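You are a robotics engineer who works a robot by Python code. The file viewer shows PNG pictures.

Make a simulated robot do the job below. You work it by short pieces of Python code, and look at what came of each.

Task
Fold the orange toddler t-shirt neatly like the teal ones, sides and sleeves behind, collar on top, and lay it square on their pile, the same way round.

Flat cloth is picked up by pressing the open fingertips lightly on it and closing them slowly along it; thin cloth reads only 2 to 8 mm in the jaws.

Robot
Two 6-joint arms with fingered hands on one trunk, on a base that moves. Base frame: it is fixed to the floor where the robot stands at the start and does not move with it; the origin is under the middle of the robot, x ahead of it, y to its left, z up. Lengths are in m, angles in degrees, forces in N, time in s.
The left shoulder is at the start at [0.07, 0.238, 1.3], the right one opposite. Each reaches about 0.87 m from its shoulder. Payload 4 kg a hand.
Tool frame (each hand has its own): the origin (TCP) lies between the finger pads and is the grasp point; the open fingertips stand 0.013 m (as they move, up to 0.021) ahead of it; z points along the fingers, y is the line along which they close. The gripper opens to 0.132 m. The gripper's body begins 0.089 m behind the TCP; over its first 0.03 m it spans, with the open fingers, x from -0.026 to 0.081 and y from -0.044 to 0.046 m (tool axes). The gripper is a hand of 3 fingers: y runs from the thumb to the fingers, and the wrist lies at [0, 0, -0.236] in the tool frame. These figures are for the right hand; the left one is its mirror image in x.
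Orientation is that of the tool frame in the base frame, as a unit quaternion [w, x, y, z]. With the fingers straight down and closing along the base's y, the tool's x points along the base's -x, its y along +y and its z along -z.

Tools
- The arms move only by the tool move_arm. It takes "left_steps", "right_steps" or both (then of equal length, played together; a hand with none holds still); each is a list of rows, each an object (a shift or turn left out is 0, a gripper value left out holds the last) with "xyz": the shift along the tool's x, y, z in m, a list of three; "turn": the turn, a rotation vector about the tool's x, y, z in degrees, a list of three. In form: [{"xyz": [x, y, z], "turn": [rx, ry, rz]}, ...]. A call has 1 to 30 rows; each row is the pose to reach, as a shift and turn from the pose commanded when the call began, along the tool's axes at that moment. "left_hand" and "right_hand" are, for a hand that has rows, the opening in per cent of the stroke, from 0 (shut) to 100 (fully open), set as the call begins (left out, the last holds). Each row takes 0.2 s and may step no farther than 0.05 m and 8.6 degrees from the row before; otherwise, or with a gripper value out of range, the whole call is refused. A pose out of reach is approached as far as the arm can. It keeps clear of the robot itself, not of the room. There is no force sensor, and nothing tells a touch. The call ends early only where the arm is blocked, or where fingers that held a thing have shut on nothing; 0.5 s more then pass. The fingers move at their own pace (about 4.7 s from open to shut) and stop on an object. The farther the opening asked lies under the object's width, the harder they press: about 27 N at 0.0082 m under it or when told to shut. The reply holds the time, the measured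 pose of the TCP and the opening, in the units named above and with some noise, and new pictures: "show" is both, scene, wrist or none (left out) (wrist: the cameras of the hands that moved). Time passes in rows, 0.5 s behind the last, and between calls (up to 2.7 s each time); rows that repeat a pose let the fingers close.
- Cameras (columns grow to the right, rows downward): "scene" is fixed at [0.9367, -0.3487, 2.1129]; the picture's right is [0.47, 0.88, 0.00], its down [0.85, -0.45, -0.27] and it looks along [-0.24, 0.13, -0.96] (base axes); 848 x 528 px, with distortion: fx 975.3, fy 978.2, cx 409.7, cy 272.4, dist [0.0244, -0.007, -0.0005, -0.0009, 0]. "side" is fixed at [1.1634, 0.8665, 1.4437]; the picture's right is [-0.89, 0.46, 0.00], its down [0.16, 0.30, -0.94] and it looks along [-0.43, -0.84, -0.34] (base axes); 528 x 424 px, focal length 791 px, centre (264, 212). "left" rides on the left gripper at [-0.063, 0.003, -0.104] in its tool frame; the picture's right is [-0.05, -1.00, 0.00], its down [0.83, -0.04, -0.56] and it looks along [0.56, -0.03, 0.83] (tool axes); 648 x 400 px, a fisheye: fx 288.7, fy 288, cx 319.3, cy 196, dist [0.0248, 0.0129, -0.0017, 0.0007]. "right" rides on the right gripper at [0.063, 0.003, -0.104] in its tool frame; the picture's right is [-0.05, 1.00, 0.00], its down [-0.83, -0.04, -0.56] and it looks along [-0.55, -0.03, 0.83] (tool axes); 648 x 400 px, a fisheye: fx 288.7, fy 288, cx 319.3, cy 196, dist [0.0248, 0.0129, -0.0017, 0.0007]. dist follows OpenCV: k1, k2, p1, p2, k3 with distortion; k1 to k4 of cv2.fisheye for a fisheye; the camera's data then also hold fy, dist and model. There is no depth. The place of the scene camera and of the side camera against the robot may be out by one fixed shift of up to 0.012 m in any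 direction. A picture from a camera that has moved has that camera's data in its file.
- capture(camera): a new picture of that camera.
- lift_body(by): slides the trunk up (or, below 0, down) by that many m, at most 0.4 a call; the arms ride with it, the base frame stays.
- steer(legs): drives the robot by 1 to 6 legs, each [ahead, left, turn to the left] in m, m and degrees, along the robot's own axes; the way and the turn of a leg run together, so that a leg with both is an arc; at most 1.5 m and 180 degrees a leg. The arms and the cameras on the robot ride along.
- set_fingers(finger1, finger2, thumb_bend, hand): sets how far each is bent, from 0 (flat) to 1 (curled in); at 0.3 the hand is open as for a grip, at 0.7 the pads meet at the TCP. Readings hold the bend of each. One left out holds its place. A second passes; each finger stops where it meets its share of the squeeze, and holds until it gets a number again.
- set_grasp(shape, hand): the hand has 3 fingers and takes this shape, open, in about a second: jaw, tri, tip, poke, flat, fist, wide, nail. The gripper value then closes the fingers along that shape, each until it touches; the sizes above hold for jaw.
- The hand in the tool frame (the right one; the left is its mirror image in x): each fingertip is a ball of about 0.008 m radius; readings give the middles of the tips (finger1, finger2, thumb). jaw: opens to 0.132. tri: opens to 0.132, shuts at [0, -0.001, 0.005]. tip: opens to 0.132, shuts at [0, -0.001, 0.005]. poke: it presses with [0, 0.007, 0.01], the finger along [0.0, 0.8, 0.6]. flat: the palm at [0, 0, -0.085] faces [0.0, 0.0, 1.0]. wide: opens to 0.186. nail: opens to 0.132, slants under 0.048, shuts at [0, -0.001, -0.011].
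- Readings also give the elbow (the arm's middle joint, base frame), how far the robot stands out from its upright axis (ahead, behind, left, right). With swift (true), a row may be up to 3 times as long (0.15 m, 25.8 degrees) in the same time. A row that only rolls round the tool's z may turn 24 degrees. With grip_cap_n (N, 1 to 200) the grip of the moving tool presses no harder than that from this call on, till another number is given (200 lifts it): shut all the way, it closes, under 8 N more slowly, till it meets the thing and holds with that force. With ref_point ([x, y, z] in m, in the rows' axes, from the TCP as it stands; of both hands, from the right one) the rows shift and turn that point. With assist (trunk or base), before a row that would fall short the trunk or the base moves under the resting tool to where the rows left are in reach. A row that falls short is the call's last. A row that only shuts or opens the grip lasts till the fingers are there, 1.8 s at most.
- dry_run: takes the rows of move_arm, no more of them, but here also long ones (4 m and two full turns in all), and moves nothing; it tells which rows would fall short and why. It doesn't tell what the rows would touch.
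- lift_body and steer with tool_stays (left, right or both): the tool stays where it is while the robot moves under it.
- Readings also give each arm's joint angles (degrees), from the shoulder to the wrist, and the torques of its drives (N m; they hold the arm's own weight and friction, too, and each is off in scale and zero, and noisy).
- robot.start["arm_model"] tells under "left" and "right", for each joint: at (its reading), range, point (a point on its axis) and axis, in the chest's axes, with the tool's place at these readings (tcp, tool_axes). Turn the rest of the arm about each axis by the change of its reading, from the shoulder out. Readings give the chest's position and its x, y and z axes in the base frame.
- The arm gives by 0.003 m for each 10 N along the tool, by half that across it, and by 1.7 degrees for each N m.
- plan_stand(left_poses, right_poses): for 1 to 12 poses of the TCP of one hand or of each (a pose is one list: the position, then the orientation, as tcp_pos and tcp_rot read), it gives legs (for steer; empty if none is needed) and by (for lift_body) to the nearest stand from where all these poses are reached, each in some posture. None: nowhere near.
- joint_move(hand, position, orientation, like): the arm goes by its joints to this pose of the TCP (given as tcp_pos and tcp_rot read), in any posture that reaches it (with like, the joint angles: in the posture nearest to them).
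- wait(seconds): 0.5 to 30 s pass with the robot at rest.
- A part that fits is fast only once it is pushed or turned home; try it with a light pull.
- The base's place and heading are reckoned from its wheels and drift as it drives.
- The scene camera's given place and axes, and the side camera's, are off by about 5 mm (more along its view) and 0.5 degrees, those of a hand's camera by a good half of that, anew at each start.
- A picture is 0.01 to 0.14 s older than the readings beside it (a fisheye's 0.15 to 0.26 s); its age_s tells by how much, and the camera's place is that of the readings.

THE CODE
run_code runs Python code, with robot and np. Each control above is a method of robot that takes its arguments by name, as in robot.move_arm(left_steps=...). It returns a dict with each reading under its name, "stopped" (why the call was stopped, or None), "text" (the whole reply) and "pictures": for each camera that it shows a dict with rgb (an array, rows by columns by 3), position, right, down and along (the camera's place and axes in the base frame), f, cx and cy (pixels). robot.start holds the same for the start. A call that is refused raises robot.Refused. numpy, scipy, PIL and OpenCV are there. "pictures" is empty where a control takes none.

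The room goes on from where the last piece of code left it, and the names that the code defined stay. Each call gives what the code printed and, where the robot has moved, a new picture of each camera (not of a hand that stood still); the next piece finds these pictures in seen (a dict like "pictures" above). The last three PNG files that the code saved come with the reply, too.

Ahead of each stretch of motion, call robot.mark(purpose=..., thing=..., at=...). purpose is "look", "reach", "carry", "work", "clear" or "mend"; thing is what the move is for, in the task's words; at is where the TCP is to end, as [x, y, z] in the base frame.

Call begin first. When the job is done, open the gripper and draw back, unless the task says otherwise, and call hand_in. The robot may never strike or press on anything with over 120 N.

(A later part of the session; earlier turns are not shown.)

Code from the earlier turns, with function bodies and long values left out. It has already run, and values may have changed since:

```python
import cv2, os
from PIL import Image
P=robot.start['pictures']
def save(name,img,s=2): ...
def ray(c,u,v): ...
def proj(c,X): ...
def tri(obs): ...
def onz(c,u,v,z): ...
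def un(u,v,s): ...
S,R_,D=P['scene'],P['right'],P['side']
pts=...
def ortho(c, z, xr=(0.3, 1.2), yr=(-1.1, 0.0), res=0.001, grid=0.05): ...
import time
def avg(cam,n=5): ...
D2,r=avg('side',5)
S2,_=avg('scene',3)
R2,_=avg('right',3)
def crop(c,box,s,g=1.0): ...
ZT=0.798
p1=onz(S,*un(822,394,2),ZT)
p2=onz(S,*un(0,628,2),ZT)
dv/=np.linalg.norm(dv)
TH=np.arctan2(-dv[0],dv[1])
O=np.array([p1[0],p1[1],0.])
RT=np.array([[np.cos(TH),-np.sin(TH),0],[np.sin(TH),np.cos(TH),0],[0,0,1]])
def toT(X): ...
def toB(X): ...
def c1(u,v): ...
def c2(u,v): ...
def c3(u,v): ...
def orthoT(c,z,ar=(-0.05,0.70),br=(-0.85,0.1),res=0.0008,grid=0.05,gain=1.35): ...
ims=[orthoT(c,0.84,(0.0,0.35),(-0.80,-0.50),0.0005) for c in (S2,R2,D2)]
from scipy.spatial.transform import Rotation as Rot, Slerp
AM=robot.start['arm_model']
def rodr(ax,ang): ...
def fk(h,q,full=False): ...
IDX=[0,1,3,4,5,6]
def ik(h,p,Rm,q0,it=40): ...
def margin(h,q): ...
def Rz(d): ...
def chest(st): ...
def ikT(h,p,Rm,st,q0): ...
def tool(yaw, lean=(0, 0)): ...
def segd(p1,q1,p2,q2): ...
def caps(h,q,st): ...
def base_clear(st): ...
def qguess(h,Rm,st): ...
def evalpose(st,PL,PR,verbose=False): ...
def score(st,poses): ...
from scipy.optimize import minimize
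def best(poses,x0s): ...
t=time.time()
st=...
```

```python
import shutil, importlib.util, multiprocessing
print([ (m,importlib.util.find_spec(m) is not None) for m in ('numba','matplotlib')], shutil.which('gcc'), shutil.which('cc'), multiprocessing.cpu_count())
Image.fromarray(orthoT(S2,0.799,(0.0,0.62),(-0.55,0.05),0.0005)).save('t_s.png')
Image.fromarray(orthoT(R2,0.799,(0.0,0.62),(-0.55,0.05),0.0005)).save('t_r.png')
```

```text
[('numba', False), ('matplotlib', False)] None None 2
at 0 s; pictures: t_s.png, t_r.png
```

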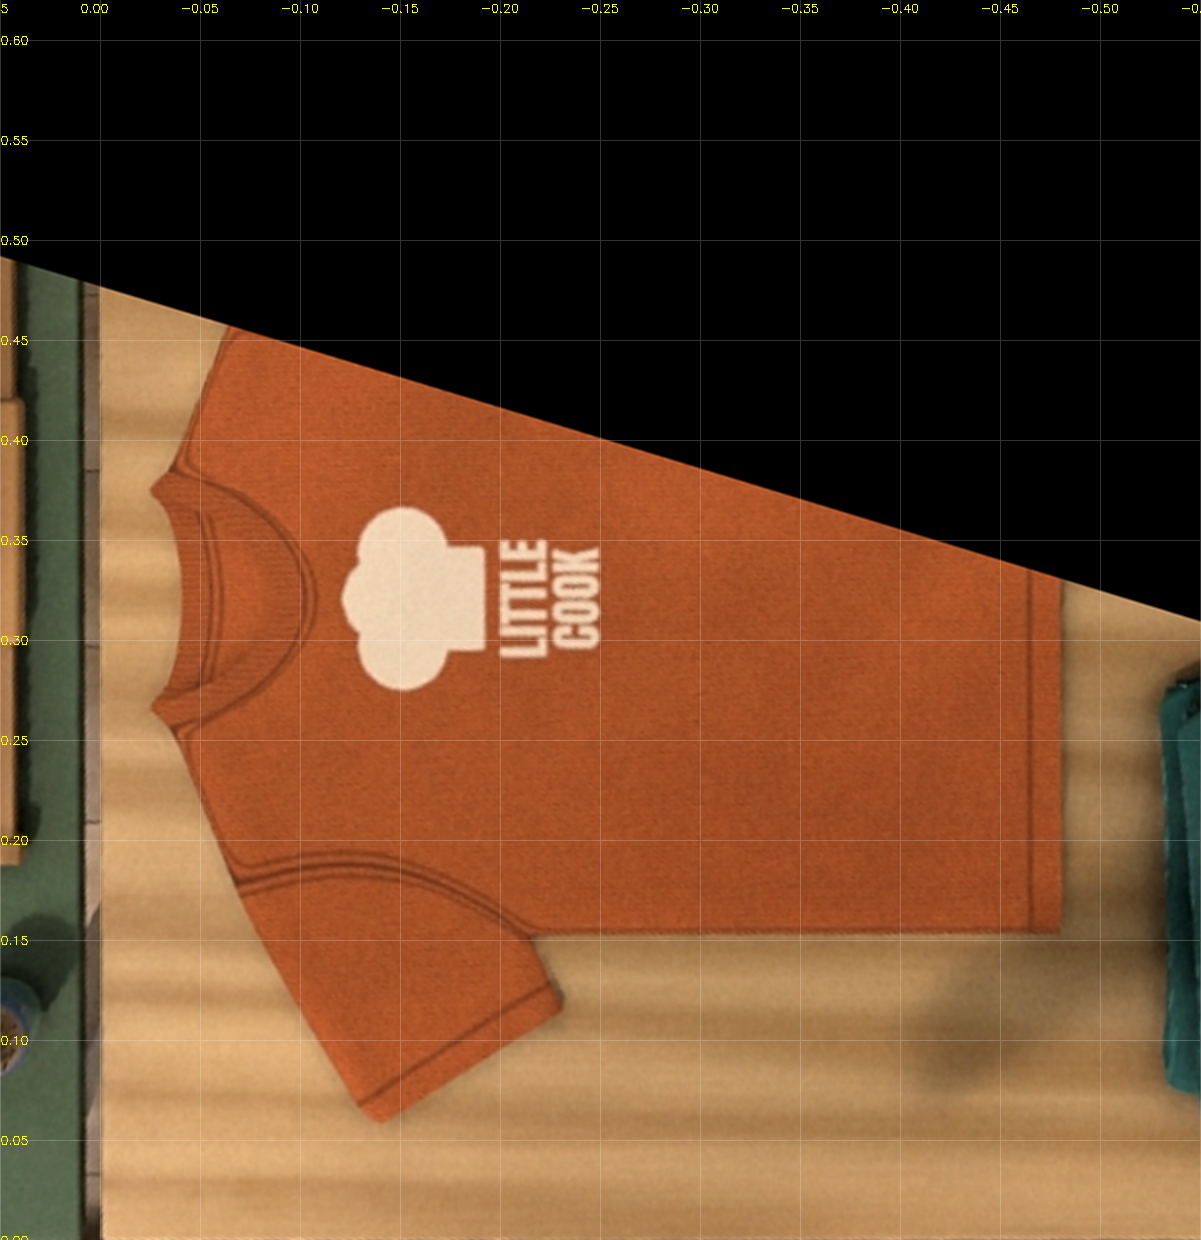

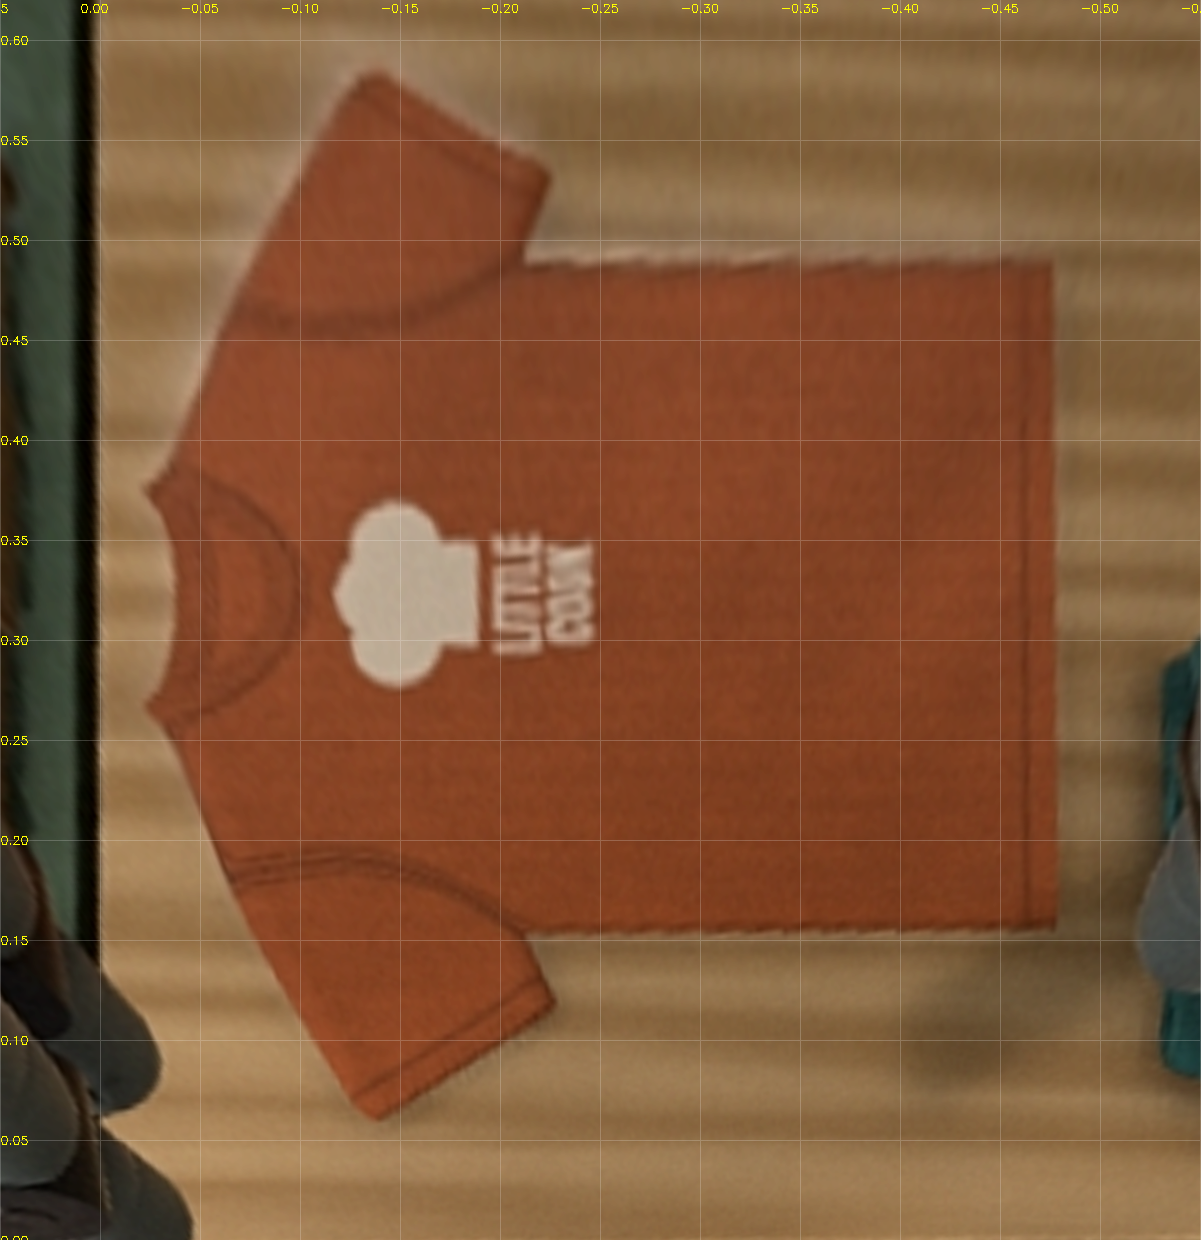

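```python
src=r'''
import numpy as np, scipy.sparse as sp, cv2
from scipy.spatial import Delaunay, cKDTree
half=[(-0.227,0),(-0.227,0.167),(0.037,0.167),(0.022,0.204),(0.114,0.261),(0.183,0.143),(0.213,0.067),(0.227,0.054),(0.214,0.035),(0.212,0)]
OUT=np.array(half+[(s,-w) for s,w in half[-2:0:-1]])
def mesh(h):
    B=[]
    for i in range(len(OUT)):
        p,q=OUT[i],OUT[(i+1)%len(OUT)];n=max(1,int(round(np.linalg.norm(q-p)/h)))
        B+=[p+(q-p)*k/n for k in range(n)]
    cont=(OUT*1000).astype(np.float32).reshape(-1,1,2);I=[]
    for j in range(-30,31):
        for i in range(-30,31):
            p=((i+0.5*(j%2))*h,j*h*0.866)
            if cv2.pointPolygonTest(cont,(p[0]*1000,p[1]*1000),True)>h*550: I.append(p)
    U=np.array(B+I);T=Delaunay(U).simplices
    ar=np.abs((U[T[:,1],0]-U[T[:,0],0])*(U[T[:,2],1]-U[T[:,0],1])-(U[T[:,1],1]-U[T[:,0],1])*(U[T[:,2],0]-U[T[:,0],0]))/2
    keep=[cv2.pointPolygonTest(cont,tuple(map(float,U[t].mean(0)*1000)),True)>0.5 for t in T]
    return U,T[np.array(keep)&(ar>0.08*h*h)]
def cr(a,b): return np.stack([a[:,1]*b[:,2]-a[:,2]*b[:,1],a[:,2]*b[:,0]-a[:,0]*b[:,2],a[:,0]*b[:,1]-a[:,1]*b[:,0]],1)
def dot(a,b): return np.einsum('ij,ij->i',a,b)
class Cloth:
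    def __init__(s,h=0.016,c=0.015,mu=0.45,mucc=0.45,dt=6e-4,th=0.003):
        s.h,s.mu,s.mucc,s.dt,s.th=h,mu,mucc,dt,th
        U,T=mesh(h);s.U,s.T=U,T;N=len(U);E={}
        for t in T:
            for k in range(3): E.setdefault(tuple(sorted((t[k],t[(k+1)%3]))),[]).append(t[(k+2)%3])
        e=np.array(list(E));s.L=np.linalg.norm(U[e[:,0]]-U[e[:,1]],axis=1)
        s.D=sp.csr_matrix((np.tile([1.,-1],len(e)),(np.repeat(np.arange(len(e)),2),e.ravel())),shape=(len(e),N));s.Dt=s.D.T.tocsr()
        r,cc,v=[],[],[];k=0
        def cot(a,b): return a@b/abs(a[0]*b[1]-a[1]*b[0])
        for (i,j),o in E.items():
            if len(o)<2: continue
            x0,x1,x2,x3=U[i],U[j],U[o[0]],U[o[1]];e0=x1-x0
            c1,c2,c3,c4=cot(e0,x2-x0),cot(e0,x3-x0),cot(-e0,x2-x1),cot(-e0,x3-x1)
            w=np.array([c3+c4,c1+c2,-c1-c3,-c2-c4]);w=w/np.linalg.norm(w)*2.31
            r+=[k]*4;cc+=[i,j,o[0],o[1]];v+=list(w);k+=1
        H=sp.csr_matrix((v,(r,cc)),shape=(k,N));A=0.866*h*h
        s.K=((H.T@H)*(c**3*9.81/A/A)).tocsr()
        s.cen=U[T].mean(1);s.pins=None;s.pile=None;s.old={}
    def place(s,C,th):
        d=np.array([-np.sin(np.radians(th)),np.cos(np.radians(th))]);n=np.array([d[1],-d[0]])
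        s.x=np.c_[np.array(C)+s.U[:,:1]*d+s.U[:,1:]*n,np.zeros(len(s.U))];s.v=s.x*0
    def refresh(s):
        x=s.x;T=s.T;ce=x[T].mean(1)
        m=cKDTree(x).sparse_distance_matrix(cKDTree(ce),s.h*0.8,output_type='ndarray');i,j=m['i'],m['j']
        k=np.linalg.norm(s.U[i]-s.cen[j],axis=1)>s.h*1.25;i,j=i[k],j[k]
        a,b,c=x[T[j,0]],x[T[j,1]],x[T[j,2]];n=cr(b-a,c-a);nn=dot(n,n)+1e-18;p=x[i]-a
        w2=dot(cr(b-a,p),n)/nn;w1=dot(cr(p,c-a),n)/nn;W=np.stack([1-w1-w2,w1,w2],1);n/=np.sqrt(nn)[:,None];d=dot(p,n)
        k=(W.min(1)>-0.1)&(np.abs(d)<s.th+0.005);i,j,W,n,d=i[k],j[k],W[k],n[k],d[k]
        key=(i*10000+j).tolist();sg=np.array([s.old.get(q,1. if dd>0 else -1.) for q,dd in zip(key,d)]);s.old=dict(zip(key,sg))
        if len(i)==0: s.G=None;return
        s.n=n*sg[:,None]
        s.G=sp.csr_matrix((np.c_[np.ones(len(i)),-W].ravel(),(np.repeat(np.arange(len(i)),4),np.c_[i,T[j]].ravel())),shape=(len(i),len(x)));s.Gt=s.G.T.tocsr()
    def grab(s,grips,gather=0.03):
        # grips: list of (material point, material closing dir, half width); local ridge shape
        s.pins=[]
        for g,y,hw in grips:
            y=np.array(y,float);xd=np.array([y[1],-y[0]]);q=s.U-g;ly=q@y;lx=q@xd
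            k=np.where((np.abs(lx)<hw)&(np.abs(ly)<gather))[0];s.pins.append([k,lx[k],ly[k],gather])
    def run(s,T,pose=None,close=None):
        dt=s.dt;ks=0.35/dt/dt;n=int(T/dt);x,v=s.x,s.v
        for it in range(n):
            if it%12==0:
                s.refresh()
                if pose is not None:
                    u=min(1,(it+12)/n);pp=pose(u);cl=1 if close is None else close(u);I=[];X=[]
                    for (k,lx,ly,g),(p,R) in zip(s.pins,pp):
                        ang=cl*np.radians(86);loc=np.stack([lx*s.sx,ly*np.cos(ang),-(g-np.abs(ly))*np.sin(ang)],1)
                        I.append(k);X.append(p+loc@R.T)
                    I=np.concatenate(I);vp=(np.vstack(X)-x[I])/(12*dt)
            d=s.D@x;l=np.sqrt(dot(d,d));d/=l[:,None];st=l-s.L
            f=np.where(st>0,ks,ks*0.15)*st+(0.05/dt)*dot(s.D@v,d)
            a=-(s.Dt@(d*f[:,None]))-s.K@(x+0.004*v)-3*v;a[:,2]-=9.81
            if s.G is not None:
                gp=s.th-dot(s.G@x,s.n);rv=s.G@v;vn=dot(rv,s.n)
                fn=np.where(gp>0,np.maximum(0,0.03/dt/dt*gp-0.05/dt*vn),0);vt=rv-vn[:,None]*s.n;sp_=np.sqrt(dot(vt,vt))+1e-9
                ft=np.minimum(s.mucc*fn,0.2/dt*sp_)/sp_
                a+=s.Gt@(fn[:,None]*s.n-ft[:,None]*vt)
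            v+=a*dt
            if pose is not None: v[I]=vp
            fl=0 if s.pile is None else np.where((x[:,1]<-0.53)&(x[:,0]<0.295)&(x[:,0]>0.07)&(x[:,2]>0.025),0.03,0)
            dv=np.maximum(0,(fl-x[:,2])/dt-v[:,2]);v[:,2]+=dv;sp_=np.hypot(v[:,0],v[:,1])+1e-12
            v[:,:2]*=np.maximum(0,1-s.mu*dv/sp_)[:,None]
            x+=v*dt
    def draw(s,view='top',res=0.0012,box=((0,0.62),(-0.8,0.05))):
        x=s.x;T=s.T;n=cr(x[T[:,1]]-x[T[:,0]],x[T[:,2]]-x[T[:,0]]);n/=np.linalg.norm(n,axis=1)[:,None]+1e-12
        if view in('top','under'):
            e=np.array([0,0,1. if view=='top' else -1]);uv=np.c_[box[1][1]-x[:,1],box[0][1]-x[:,0]]/res;sz=(int((box[0][1]-box[0][0])/res),int((box[1][1]-box[1][0])/res))
        else:
            e=np.array([np.cos(np.radians(view)),np.sin(np.radians(view)),0.25]);r=np.array([-e[1],e[0],0]);c=x.mean(0);c[2]=0
            sz=(int((box[0][1]-box[0][0])/res),int((box[1][1]-box[1][0])/res));uv=np.c_[(x-c)@r/res+sz[1]/2,sz[0]*0.8-(x-c)@np.array([-.25*e[0],-.25*e[1],1])/res]
        im=np.full(sz+(3,),60,np.uint8)
        if view in('top','under'):
            f=lambda a,b:(int((box[1][1]-b)/res),int((box[0][1]-a)/res))
            cv2.rectangle(im,f(0,0),f(0.67,-0.78),(150,130,90),-1);cv2.rectangle(im,f(0.073,-0.53),f(0.29,-0.712),(0,110,110),-1)
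        li=e+np.array([0.5,0.4,0.3*np.sign(e[2])]);li/=np.linalg.norm(li)
        for t in np.argsort(x[T].mean(1)@e):
            fr=n[t]@e<0;col=np.array((240,120,40) if fr else (130,130,230),float)
            if abs(s.cen[t,1])>0.088: col=col*0.6+np.array([100,100,0])
            if abs(s.cen[t,1])<0.03 and 0<s.cen[t,0]<0.12 and fr: col=np.array([255,255,255.])
            cv2.fillConvexPoly(im,(uv[T[t]]*8).astype(np.int32),tuple(map(float,np.clip(col*(0.3+0.75*abs(n[t]@li)),0,255))),cv2.LINE_AA,3)
        return im
'''
open('mycloth.py','w').write(src); exec(src)
def dn(th):
    d=np.array([-np.sin(np.radians(th)),np.cos(np.radians(th)),0]);return d,np.array([d[1],-d[0],0])
from scipy.interpolate import PchipInterpolator
W=0.088; SG=(0.176,-0.2)
def path2(keys,sg=SG):
    # keys: (time, mid a, mid b, z, theta, lean along n)
    K=np.array(keys,float);f=PchipInterpolator(K[:,0],K[:,1:])
    def pose(u):
        a,b,z,th,ln=f(K[0,0]+u*(K[-1,0]-K[0,0]));d,n=dn(th)
        return [(np.array([a,b,z])+d*s_,tool(th,ln*n[:2])) for s_ in sg]
    return pose
c=Cloth();print(len(c.U));c.place((0.3215,-0.251),0);c.sx=1
c.grab([((s_,-W),(0,1),0.018) for s_ in SG])
t=time.time()
k0=(0.3215-W,-0.251,0,0,0)
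c.run(0.8,path2([(0,*k0),(1,*k0)]),lambda u:u)
import copy; c0=copy.deepcopy(c)
th=-25;d,n=dn(th);F=np.array([0.2,-0.23,0])-W*n;A=F+0.22*n
c.run(2,path2([(0,*k0),(1,k0[0]+0.02,k0[1],0.1,-5,0),(2,A[0],A[1],0.185,th,0)]))
ims=[c.draw(),c.draw(80)]
E=F+0.02*n
c.run(2.5,path2([(0,A[0],A[1],0.185,th,0),(1,*(F+0.12*n)[:2],0.11,th,-15),(2,E[0],E[1],0.006,th,-35)]))
c.run(0.7)
ims+=[c.draw(),c.draw('under')]
print(time.time()-t)
Image.fromarray(np.vstack([np.hstack(ims[:2]),np.hstack(ims[2:])])).save('sim.png')
```

```text
756
3.418941020965576
at 0 s; pictures: sim.png
```

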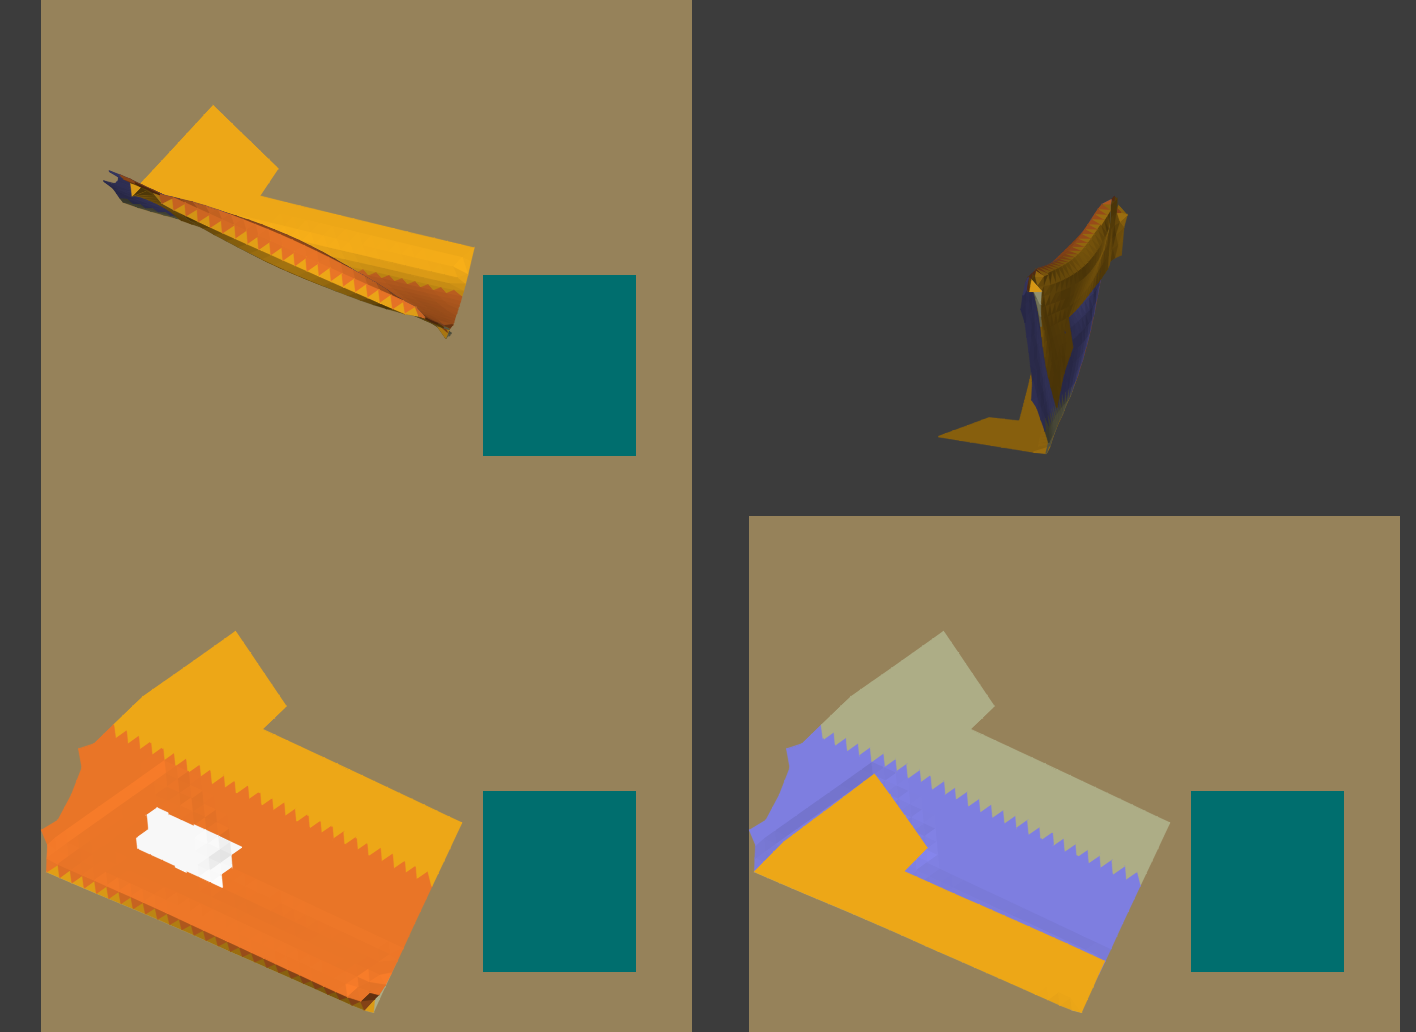

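```python
def matpos(c,g):
    k=np.argsort(np.linalg.norm(c.U-g,axis=1))[:6]
    A_=np.c_[c.U[k]-g,np.ones(6)];return np.linalg.lstsq(A_,c.x[k],rcond=None)[0][2]
def sim12(cb=0.015,mu=0.45,mucc=0.45,H2=0.165,show=None):
    c=Cloth(c=cb,mu=mu,mucc=mucc);c.place((0.3215,-0.251),0);c.sx=1
    c.grab([((s_,-W),(0,1),0.018) for s_ in SG])
    k0=(0.3215-W,-0.251,0,0,0)
    c.run(0.8,path2([(0,*k0),(1,*k0)]),lambda u:u)
    th=-25;d,n=dn(th);F=np.array([0.2,-0.23,0])-W*n;A=F+0.22*n
    c.run(2,path2([(0,*k0),(1,k0[0]+0.02,k0[1],0.1,-5,0),(2,A[0],A[1],0.185,th,0)]))
    E=F+0.02*n
    c.run(2.5,path2([(0,A[0],A[1],0.185,th,0),(1,*(F+0.12*n)[:2],0.11,th,-15),(2,E[0],E[1],0.006,th,-35)]))
    c.run(0.7); ims=[c.draw('under',box=BX)]
    g=[matpos(c,np.array([s_,W])) for s_ in SG];dd=g[0]-g[1];th=-np.degrees(np.arctan2(dd[0],dd[1]));d,n=dn(th);G=g[0]-d*SG[0];G[2]=0
    c.grab([((s_,W),(0,1),0.018) for s_ in SG])
    kk=lambda t,dx,z,ln:(t,*(G+dx*n)[:2],z,th,ln)
    c.run(0.8,path2([kk(0,0,0,0),kk(1,0,0,0)]),lambda u:u)
    c.run(2.2,path2([kk(0,0,0,0),kk(1,-0.035,0.06,0),kk(2,-0.09,0.125,0),kk(3,-0.16,H2,0)]))
    ims+=[c.draw(65,box=BX)]
    c.run(2.5,path2([kk(0,-0.16,H2,0),kk(1,-0.10,0.125,5),kk(2,-0.05,0.07,15),kk(3,-0.02,0.006,25)]))
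    c.run(0.7)
    ims+=[c.draw(box=BX),c.draw('under',box=BX)]
    return c,ims
BX=((0,0.5),(-0.52,0.03))
res={};rows=[]
t=time.time()
for key in ((0.008,0.45,0.45),(0.015,0.4,0.7),(0.025,0.6,0.4)):
    res[key],ims=sim12(*key);rows.append(np.hstack(ims))
print(time.time()-t)
Image.fromarray(np.vstack(rows)).save('sim.png')
```

```text
25.707822561264038
at 0 s; pictures: sim.png
```

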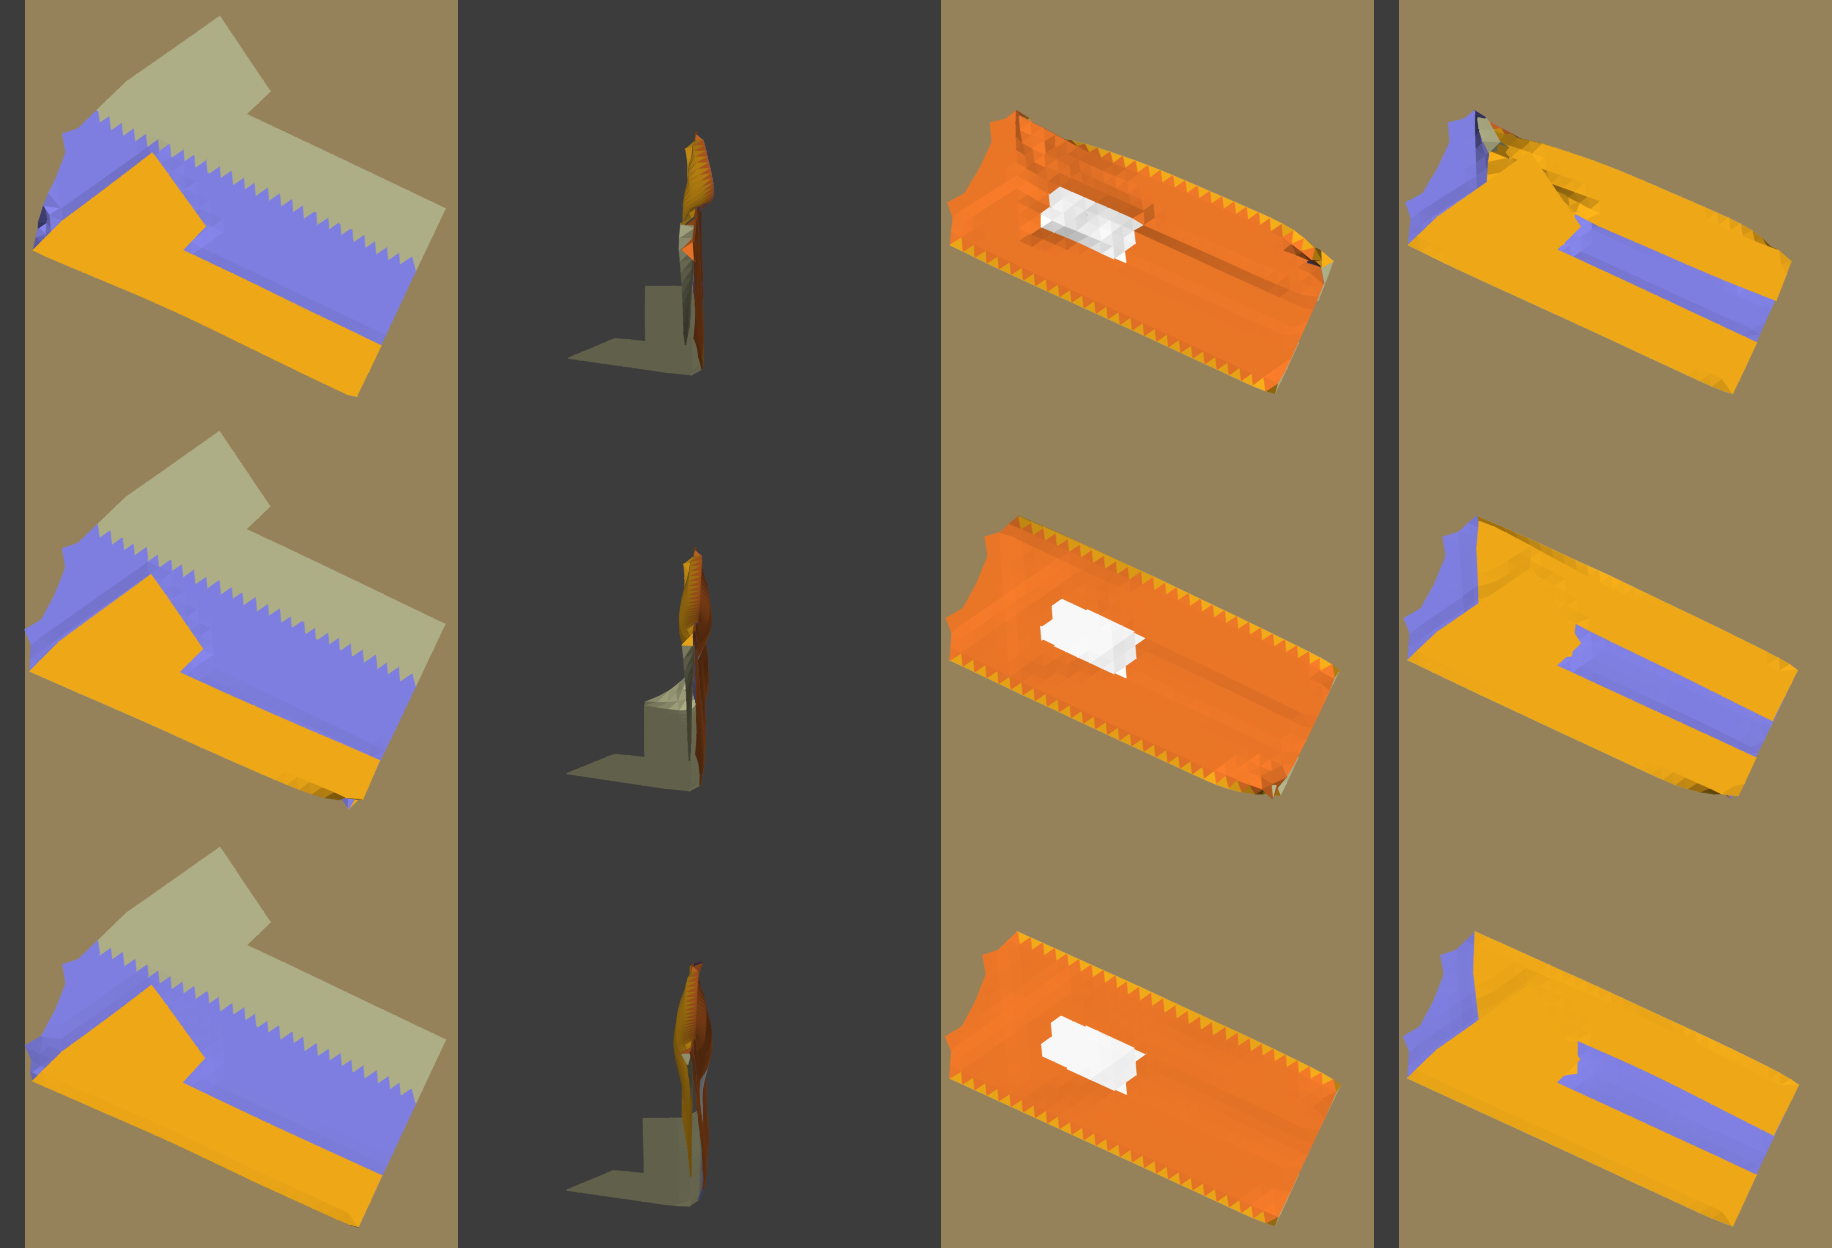

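```python
def sim3(c,both,GW=0.063,gather=0.035):
    c=copy.deepcopy(c);c.pile=True;c.sx=-1
    g=[matpos(c,np.array([0,w])) for w in (-GW,GW)];M=(g[0]+g[1])/2;dd=g[1]-g[0];th=np.degrees(np.arctan2(dd[1],dd[0]));d,n=dn(th);M[2]=0.003
    c.grab([((0,w),(1,0),0.018) for w in (-GW,GW)],gather)
    # closing dir = +s ; local x = -w
    c.sx=1
    def P3(keys):
        K=np.array(keys,float);f=PchipInterpolator(K[:,0],K[:,1:])
        def pose(u):
            a,b,z,t_,ln=f(K[0,0]+u*(K[-1,0]-K[0,0]));d,n=dn(t_);R=tool(90+t_,ln*d[:2]);o=[(np.array([a,b,z])+n*w,R) for w in (-GW,GW)]
            if both: o+=[(p+R[:,2]*0.005,R) for p,R in o]
            return o
        return pose
    if both:
        pins=c.pins
        c.grab([((0,w),(1,0),0.018) for w in (-(2*W-GW)-0.003,2*W-GW+0.003)],gather-0.004)
        for p_ in c.pins: p_[1]=-p_[1]
        c.pins=pins+c.pins
    k0=(M[0],M[1],0.003,th,0)
    c.run(0.8,P3([(0,*k0),(1,*k0)]),lambda u:u)
    c.run(2.2,P3([(0,*k0),(1,*(M+0.04*d)[:2],0.13,th,0),(2,*(M+0.05*d)[:2],0.27,th,0)]))
    c.run(3,P3([(0,*(M+0.05*d)[:2],0.27,th,0),(1,0.28,-0.62,0.27,-88,0)]))
    ims=[c.draw(90,box=BX),c.draw(0,box=BX)]
    c.run(3,P3([(0,0.28,-0.62,0.27,-88,0),(0.5,0.28,-0.62,0.235,-88,0),(1.5,0.18,-0.622,0.16,-88,-20),(2.5,0.10,-0.625,0.045,-88,-45)]))
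    c.run(0.8)
    B2=((-0.05,0.45),(-0.8,-0.45))
    ims+=[c.draw(box=B2),c.draw('under',box=B2)]
    return c,ims
rows=[];t=time.time()
for key in list(res)[1:]:
    for both in (False,True):
        c3_,ims=sim3(res[key],both);rows.append(np.hstack(ims))
print(time.time()-t)
Image.fromarray(np.vstack(rows)).save('sim.png')
```

```text
32.38892126083374
at 0 s; pictures: sim.png
```

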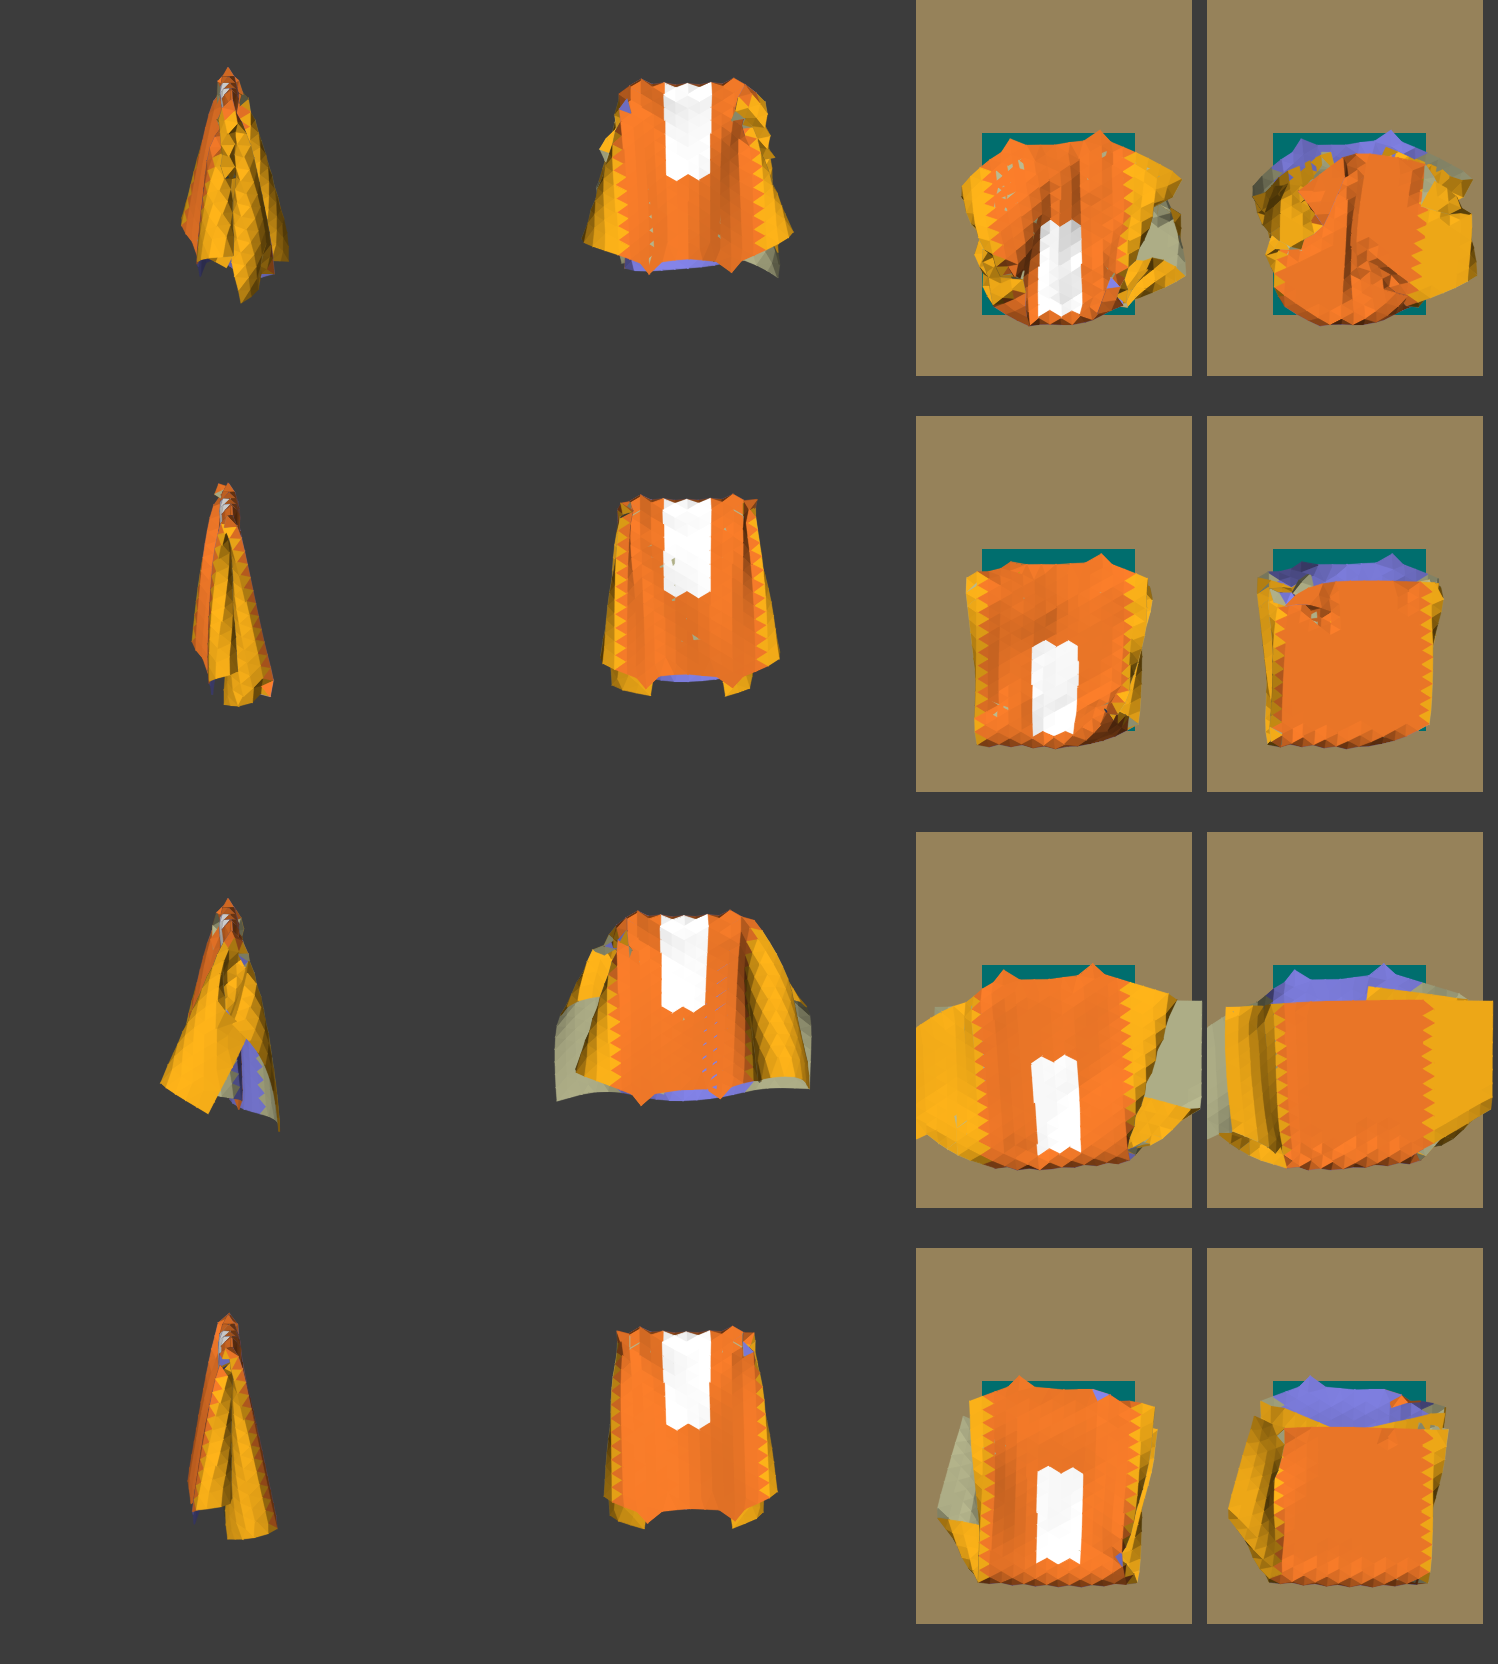

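```python
rows=[];t=time.time()
for key in list(res):
    row=[]
    for GW in (0.06,0.042):
        c3_,ims=sim3(res[key],True,GW);row+=[ims[1][:,80:380],ims[2],ims[3]]
    rows.append(np.hstack(row))
print(time.time()-t)
Image.fromarray(np.vstack(rows)).save('sim.png')
def PK(keys,offs,yaw0,ldir):
    K=np.array(keys,float);f=PchipInterpolator(K[:,0],K[:,1:])
    def pose(u):
        a,b,z,t_,ln=f(K[0,0]+u*(K[-1,0]-K[0,0]));d,n=dn(t_);R=tool(yaw0+t_,ln*(d if ldir=='d' else n)[:2])
        return [(np.array([a,b,z])+d*o[0]+n*o[1]+R[:,2]*o[2],R) for o in offs]
    return pose
def simJ(cb,mu,mucc):
    c=Cloth(c=cb,mu=mu,mucc=mucc);c.place((0.3215,-0.251),0);c.sx=1
    c.grab([((0,w),(1,0),0.018) for w in (-0.125,0.125)]);offs=[(0,-0.125,0),(0,0.125,0)]
    k0=(0.3215,-0.251,0,0,0)
    c.run(0.8,PK([(0,*k0),(1,*k0)],offs,90,'d'),lambda u:u)
    c.run(3,PK([(0,*k0),(1,0.32,-0.25,0.15,0,0),(2,0.33,-0.25,0.25,-20,0),(3,0.35,-0.26,0.24,-90,0)],offs,90,'d'))
    c.run(2.5,PK([(0,0.35,-0.26,0.24,-90,0),(1,0.23,-0.26,0.13,-90,-15),(2,0.11,-0.26,0.006,-90,-35)],offs,90,'d'))
    c.run(0.7);ims=[c.draw(box=BX)]
    sg=(0.185,0.025)
    g=[matpos(c,np.array([s_,-W])) for s_ in sg];th=-90;d,n=dn(th);G=g[0]-d*sg[0];G[2]=0
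    c.grab([((s_,-W),(0,1),0.018) for s_ in sg]);pins=c.pins
    c.grab([((-sg[0],-W),(0,1),0.018)],0.026);c.pins[0][1]*=-1;c.pins=pins+c.pins
    offs=[(sg[0],0,0),(sg[1],0,0),(sg[0],0,0.005)]
    k0=(G[0],G[1],0.003,th,0)
    c.run(0.8,PK([(0,*k0),(1,*k0)],offs,0,'n'),lambda u:u);c.pile=True
    c.run(4,PK([(0,*k0),(1,G[0],G[1]-0.1,0.2,th,0),(2,G[0],G[1]-0.2,0.39,th,0),(3,0.068,-0.54,0.39,th,0)],offs,0,'n'))
    ims+=[c.draw(90,box=((-0.1,0.5),(-0.4,0)))[20:20+ims[0].shape[0]]]
    c.run(2.5,PK([(0,0.068,-0.54,0.39,th,0),(0.4,0.068,-0.54,0.36,th,0),(2,0.068,-0.72,0.19,th,0)],offs,0,'n'))
    c.run(2.5,PK([(0,0.068,-0.72,0.19,th,0),(1,0.068,-0.63,0.145,th,-10),(2,0.068,-0.555,0.045,th,-35)],offs,0,'n'))
    c.run(0.8);B2=((-0.05,0.45),(-0.8,-0.45))
    return c,ims+[c.draw(box=B2),c.draw('under',box=B2)]
rows=[]
for key in list(res):
    cj,ims=simJ(*key);rows.append(np.hstack(ims))
print(time.time()-t)
Image.fromarray(np.vstack(rows)).save('simJ.png')
```

```text
59.23245358467102
101.16730403900146
at 0 s; pictures: sim.png, simJ.png
```

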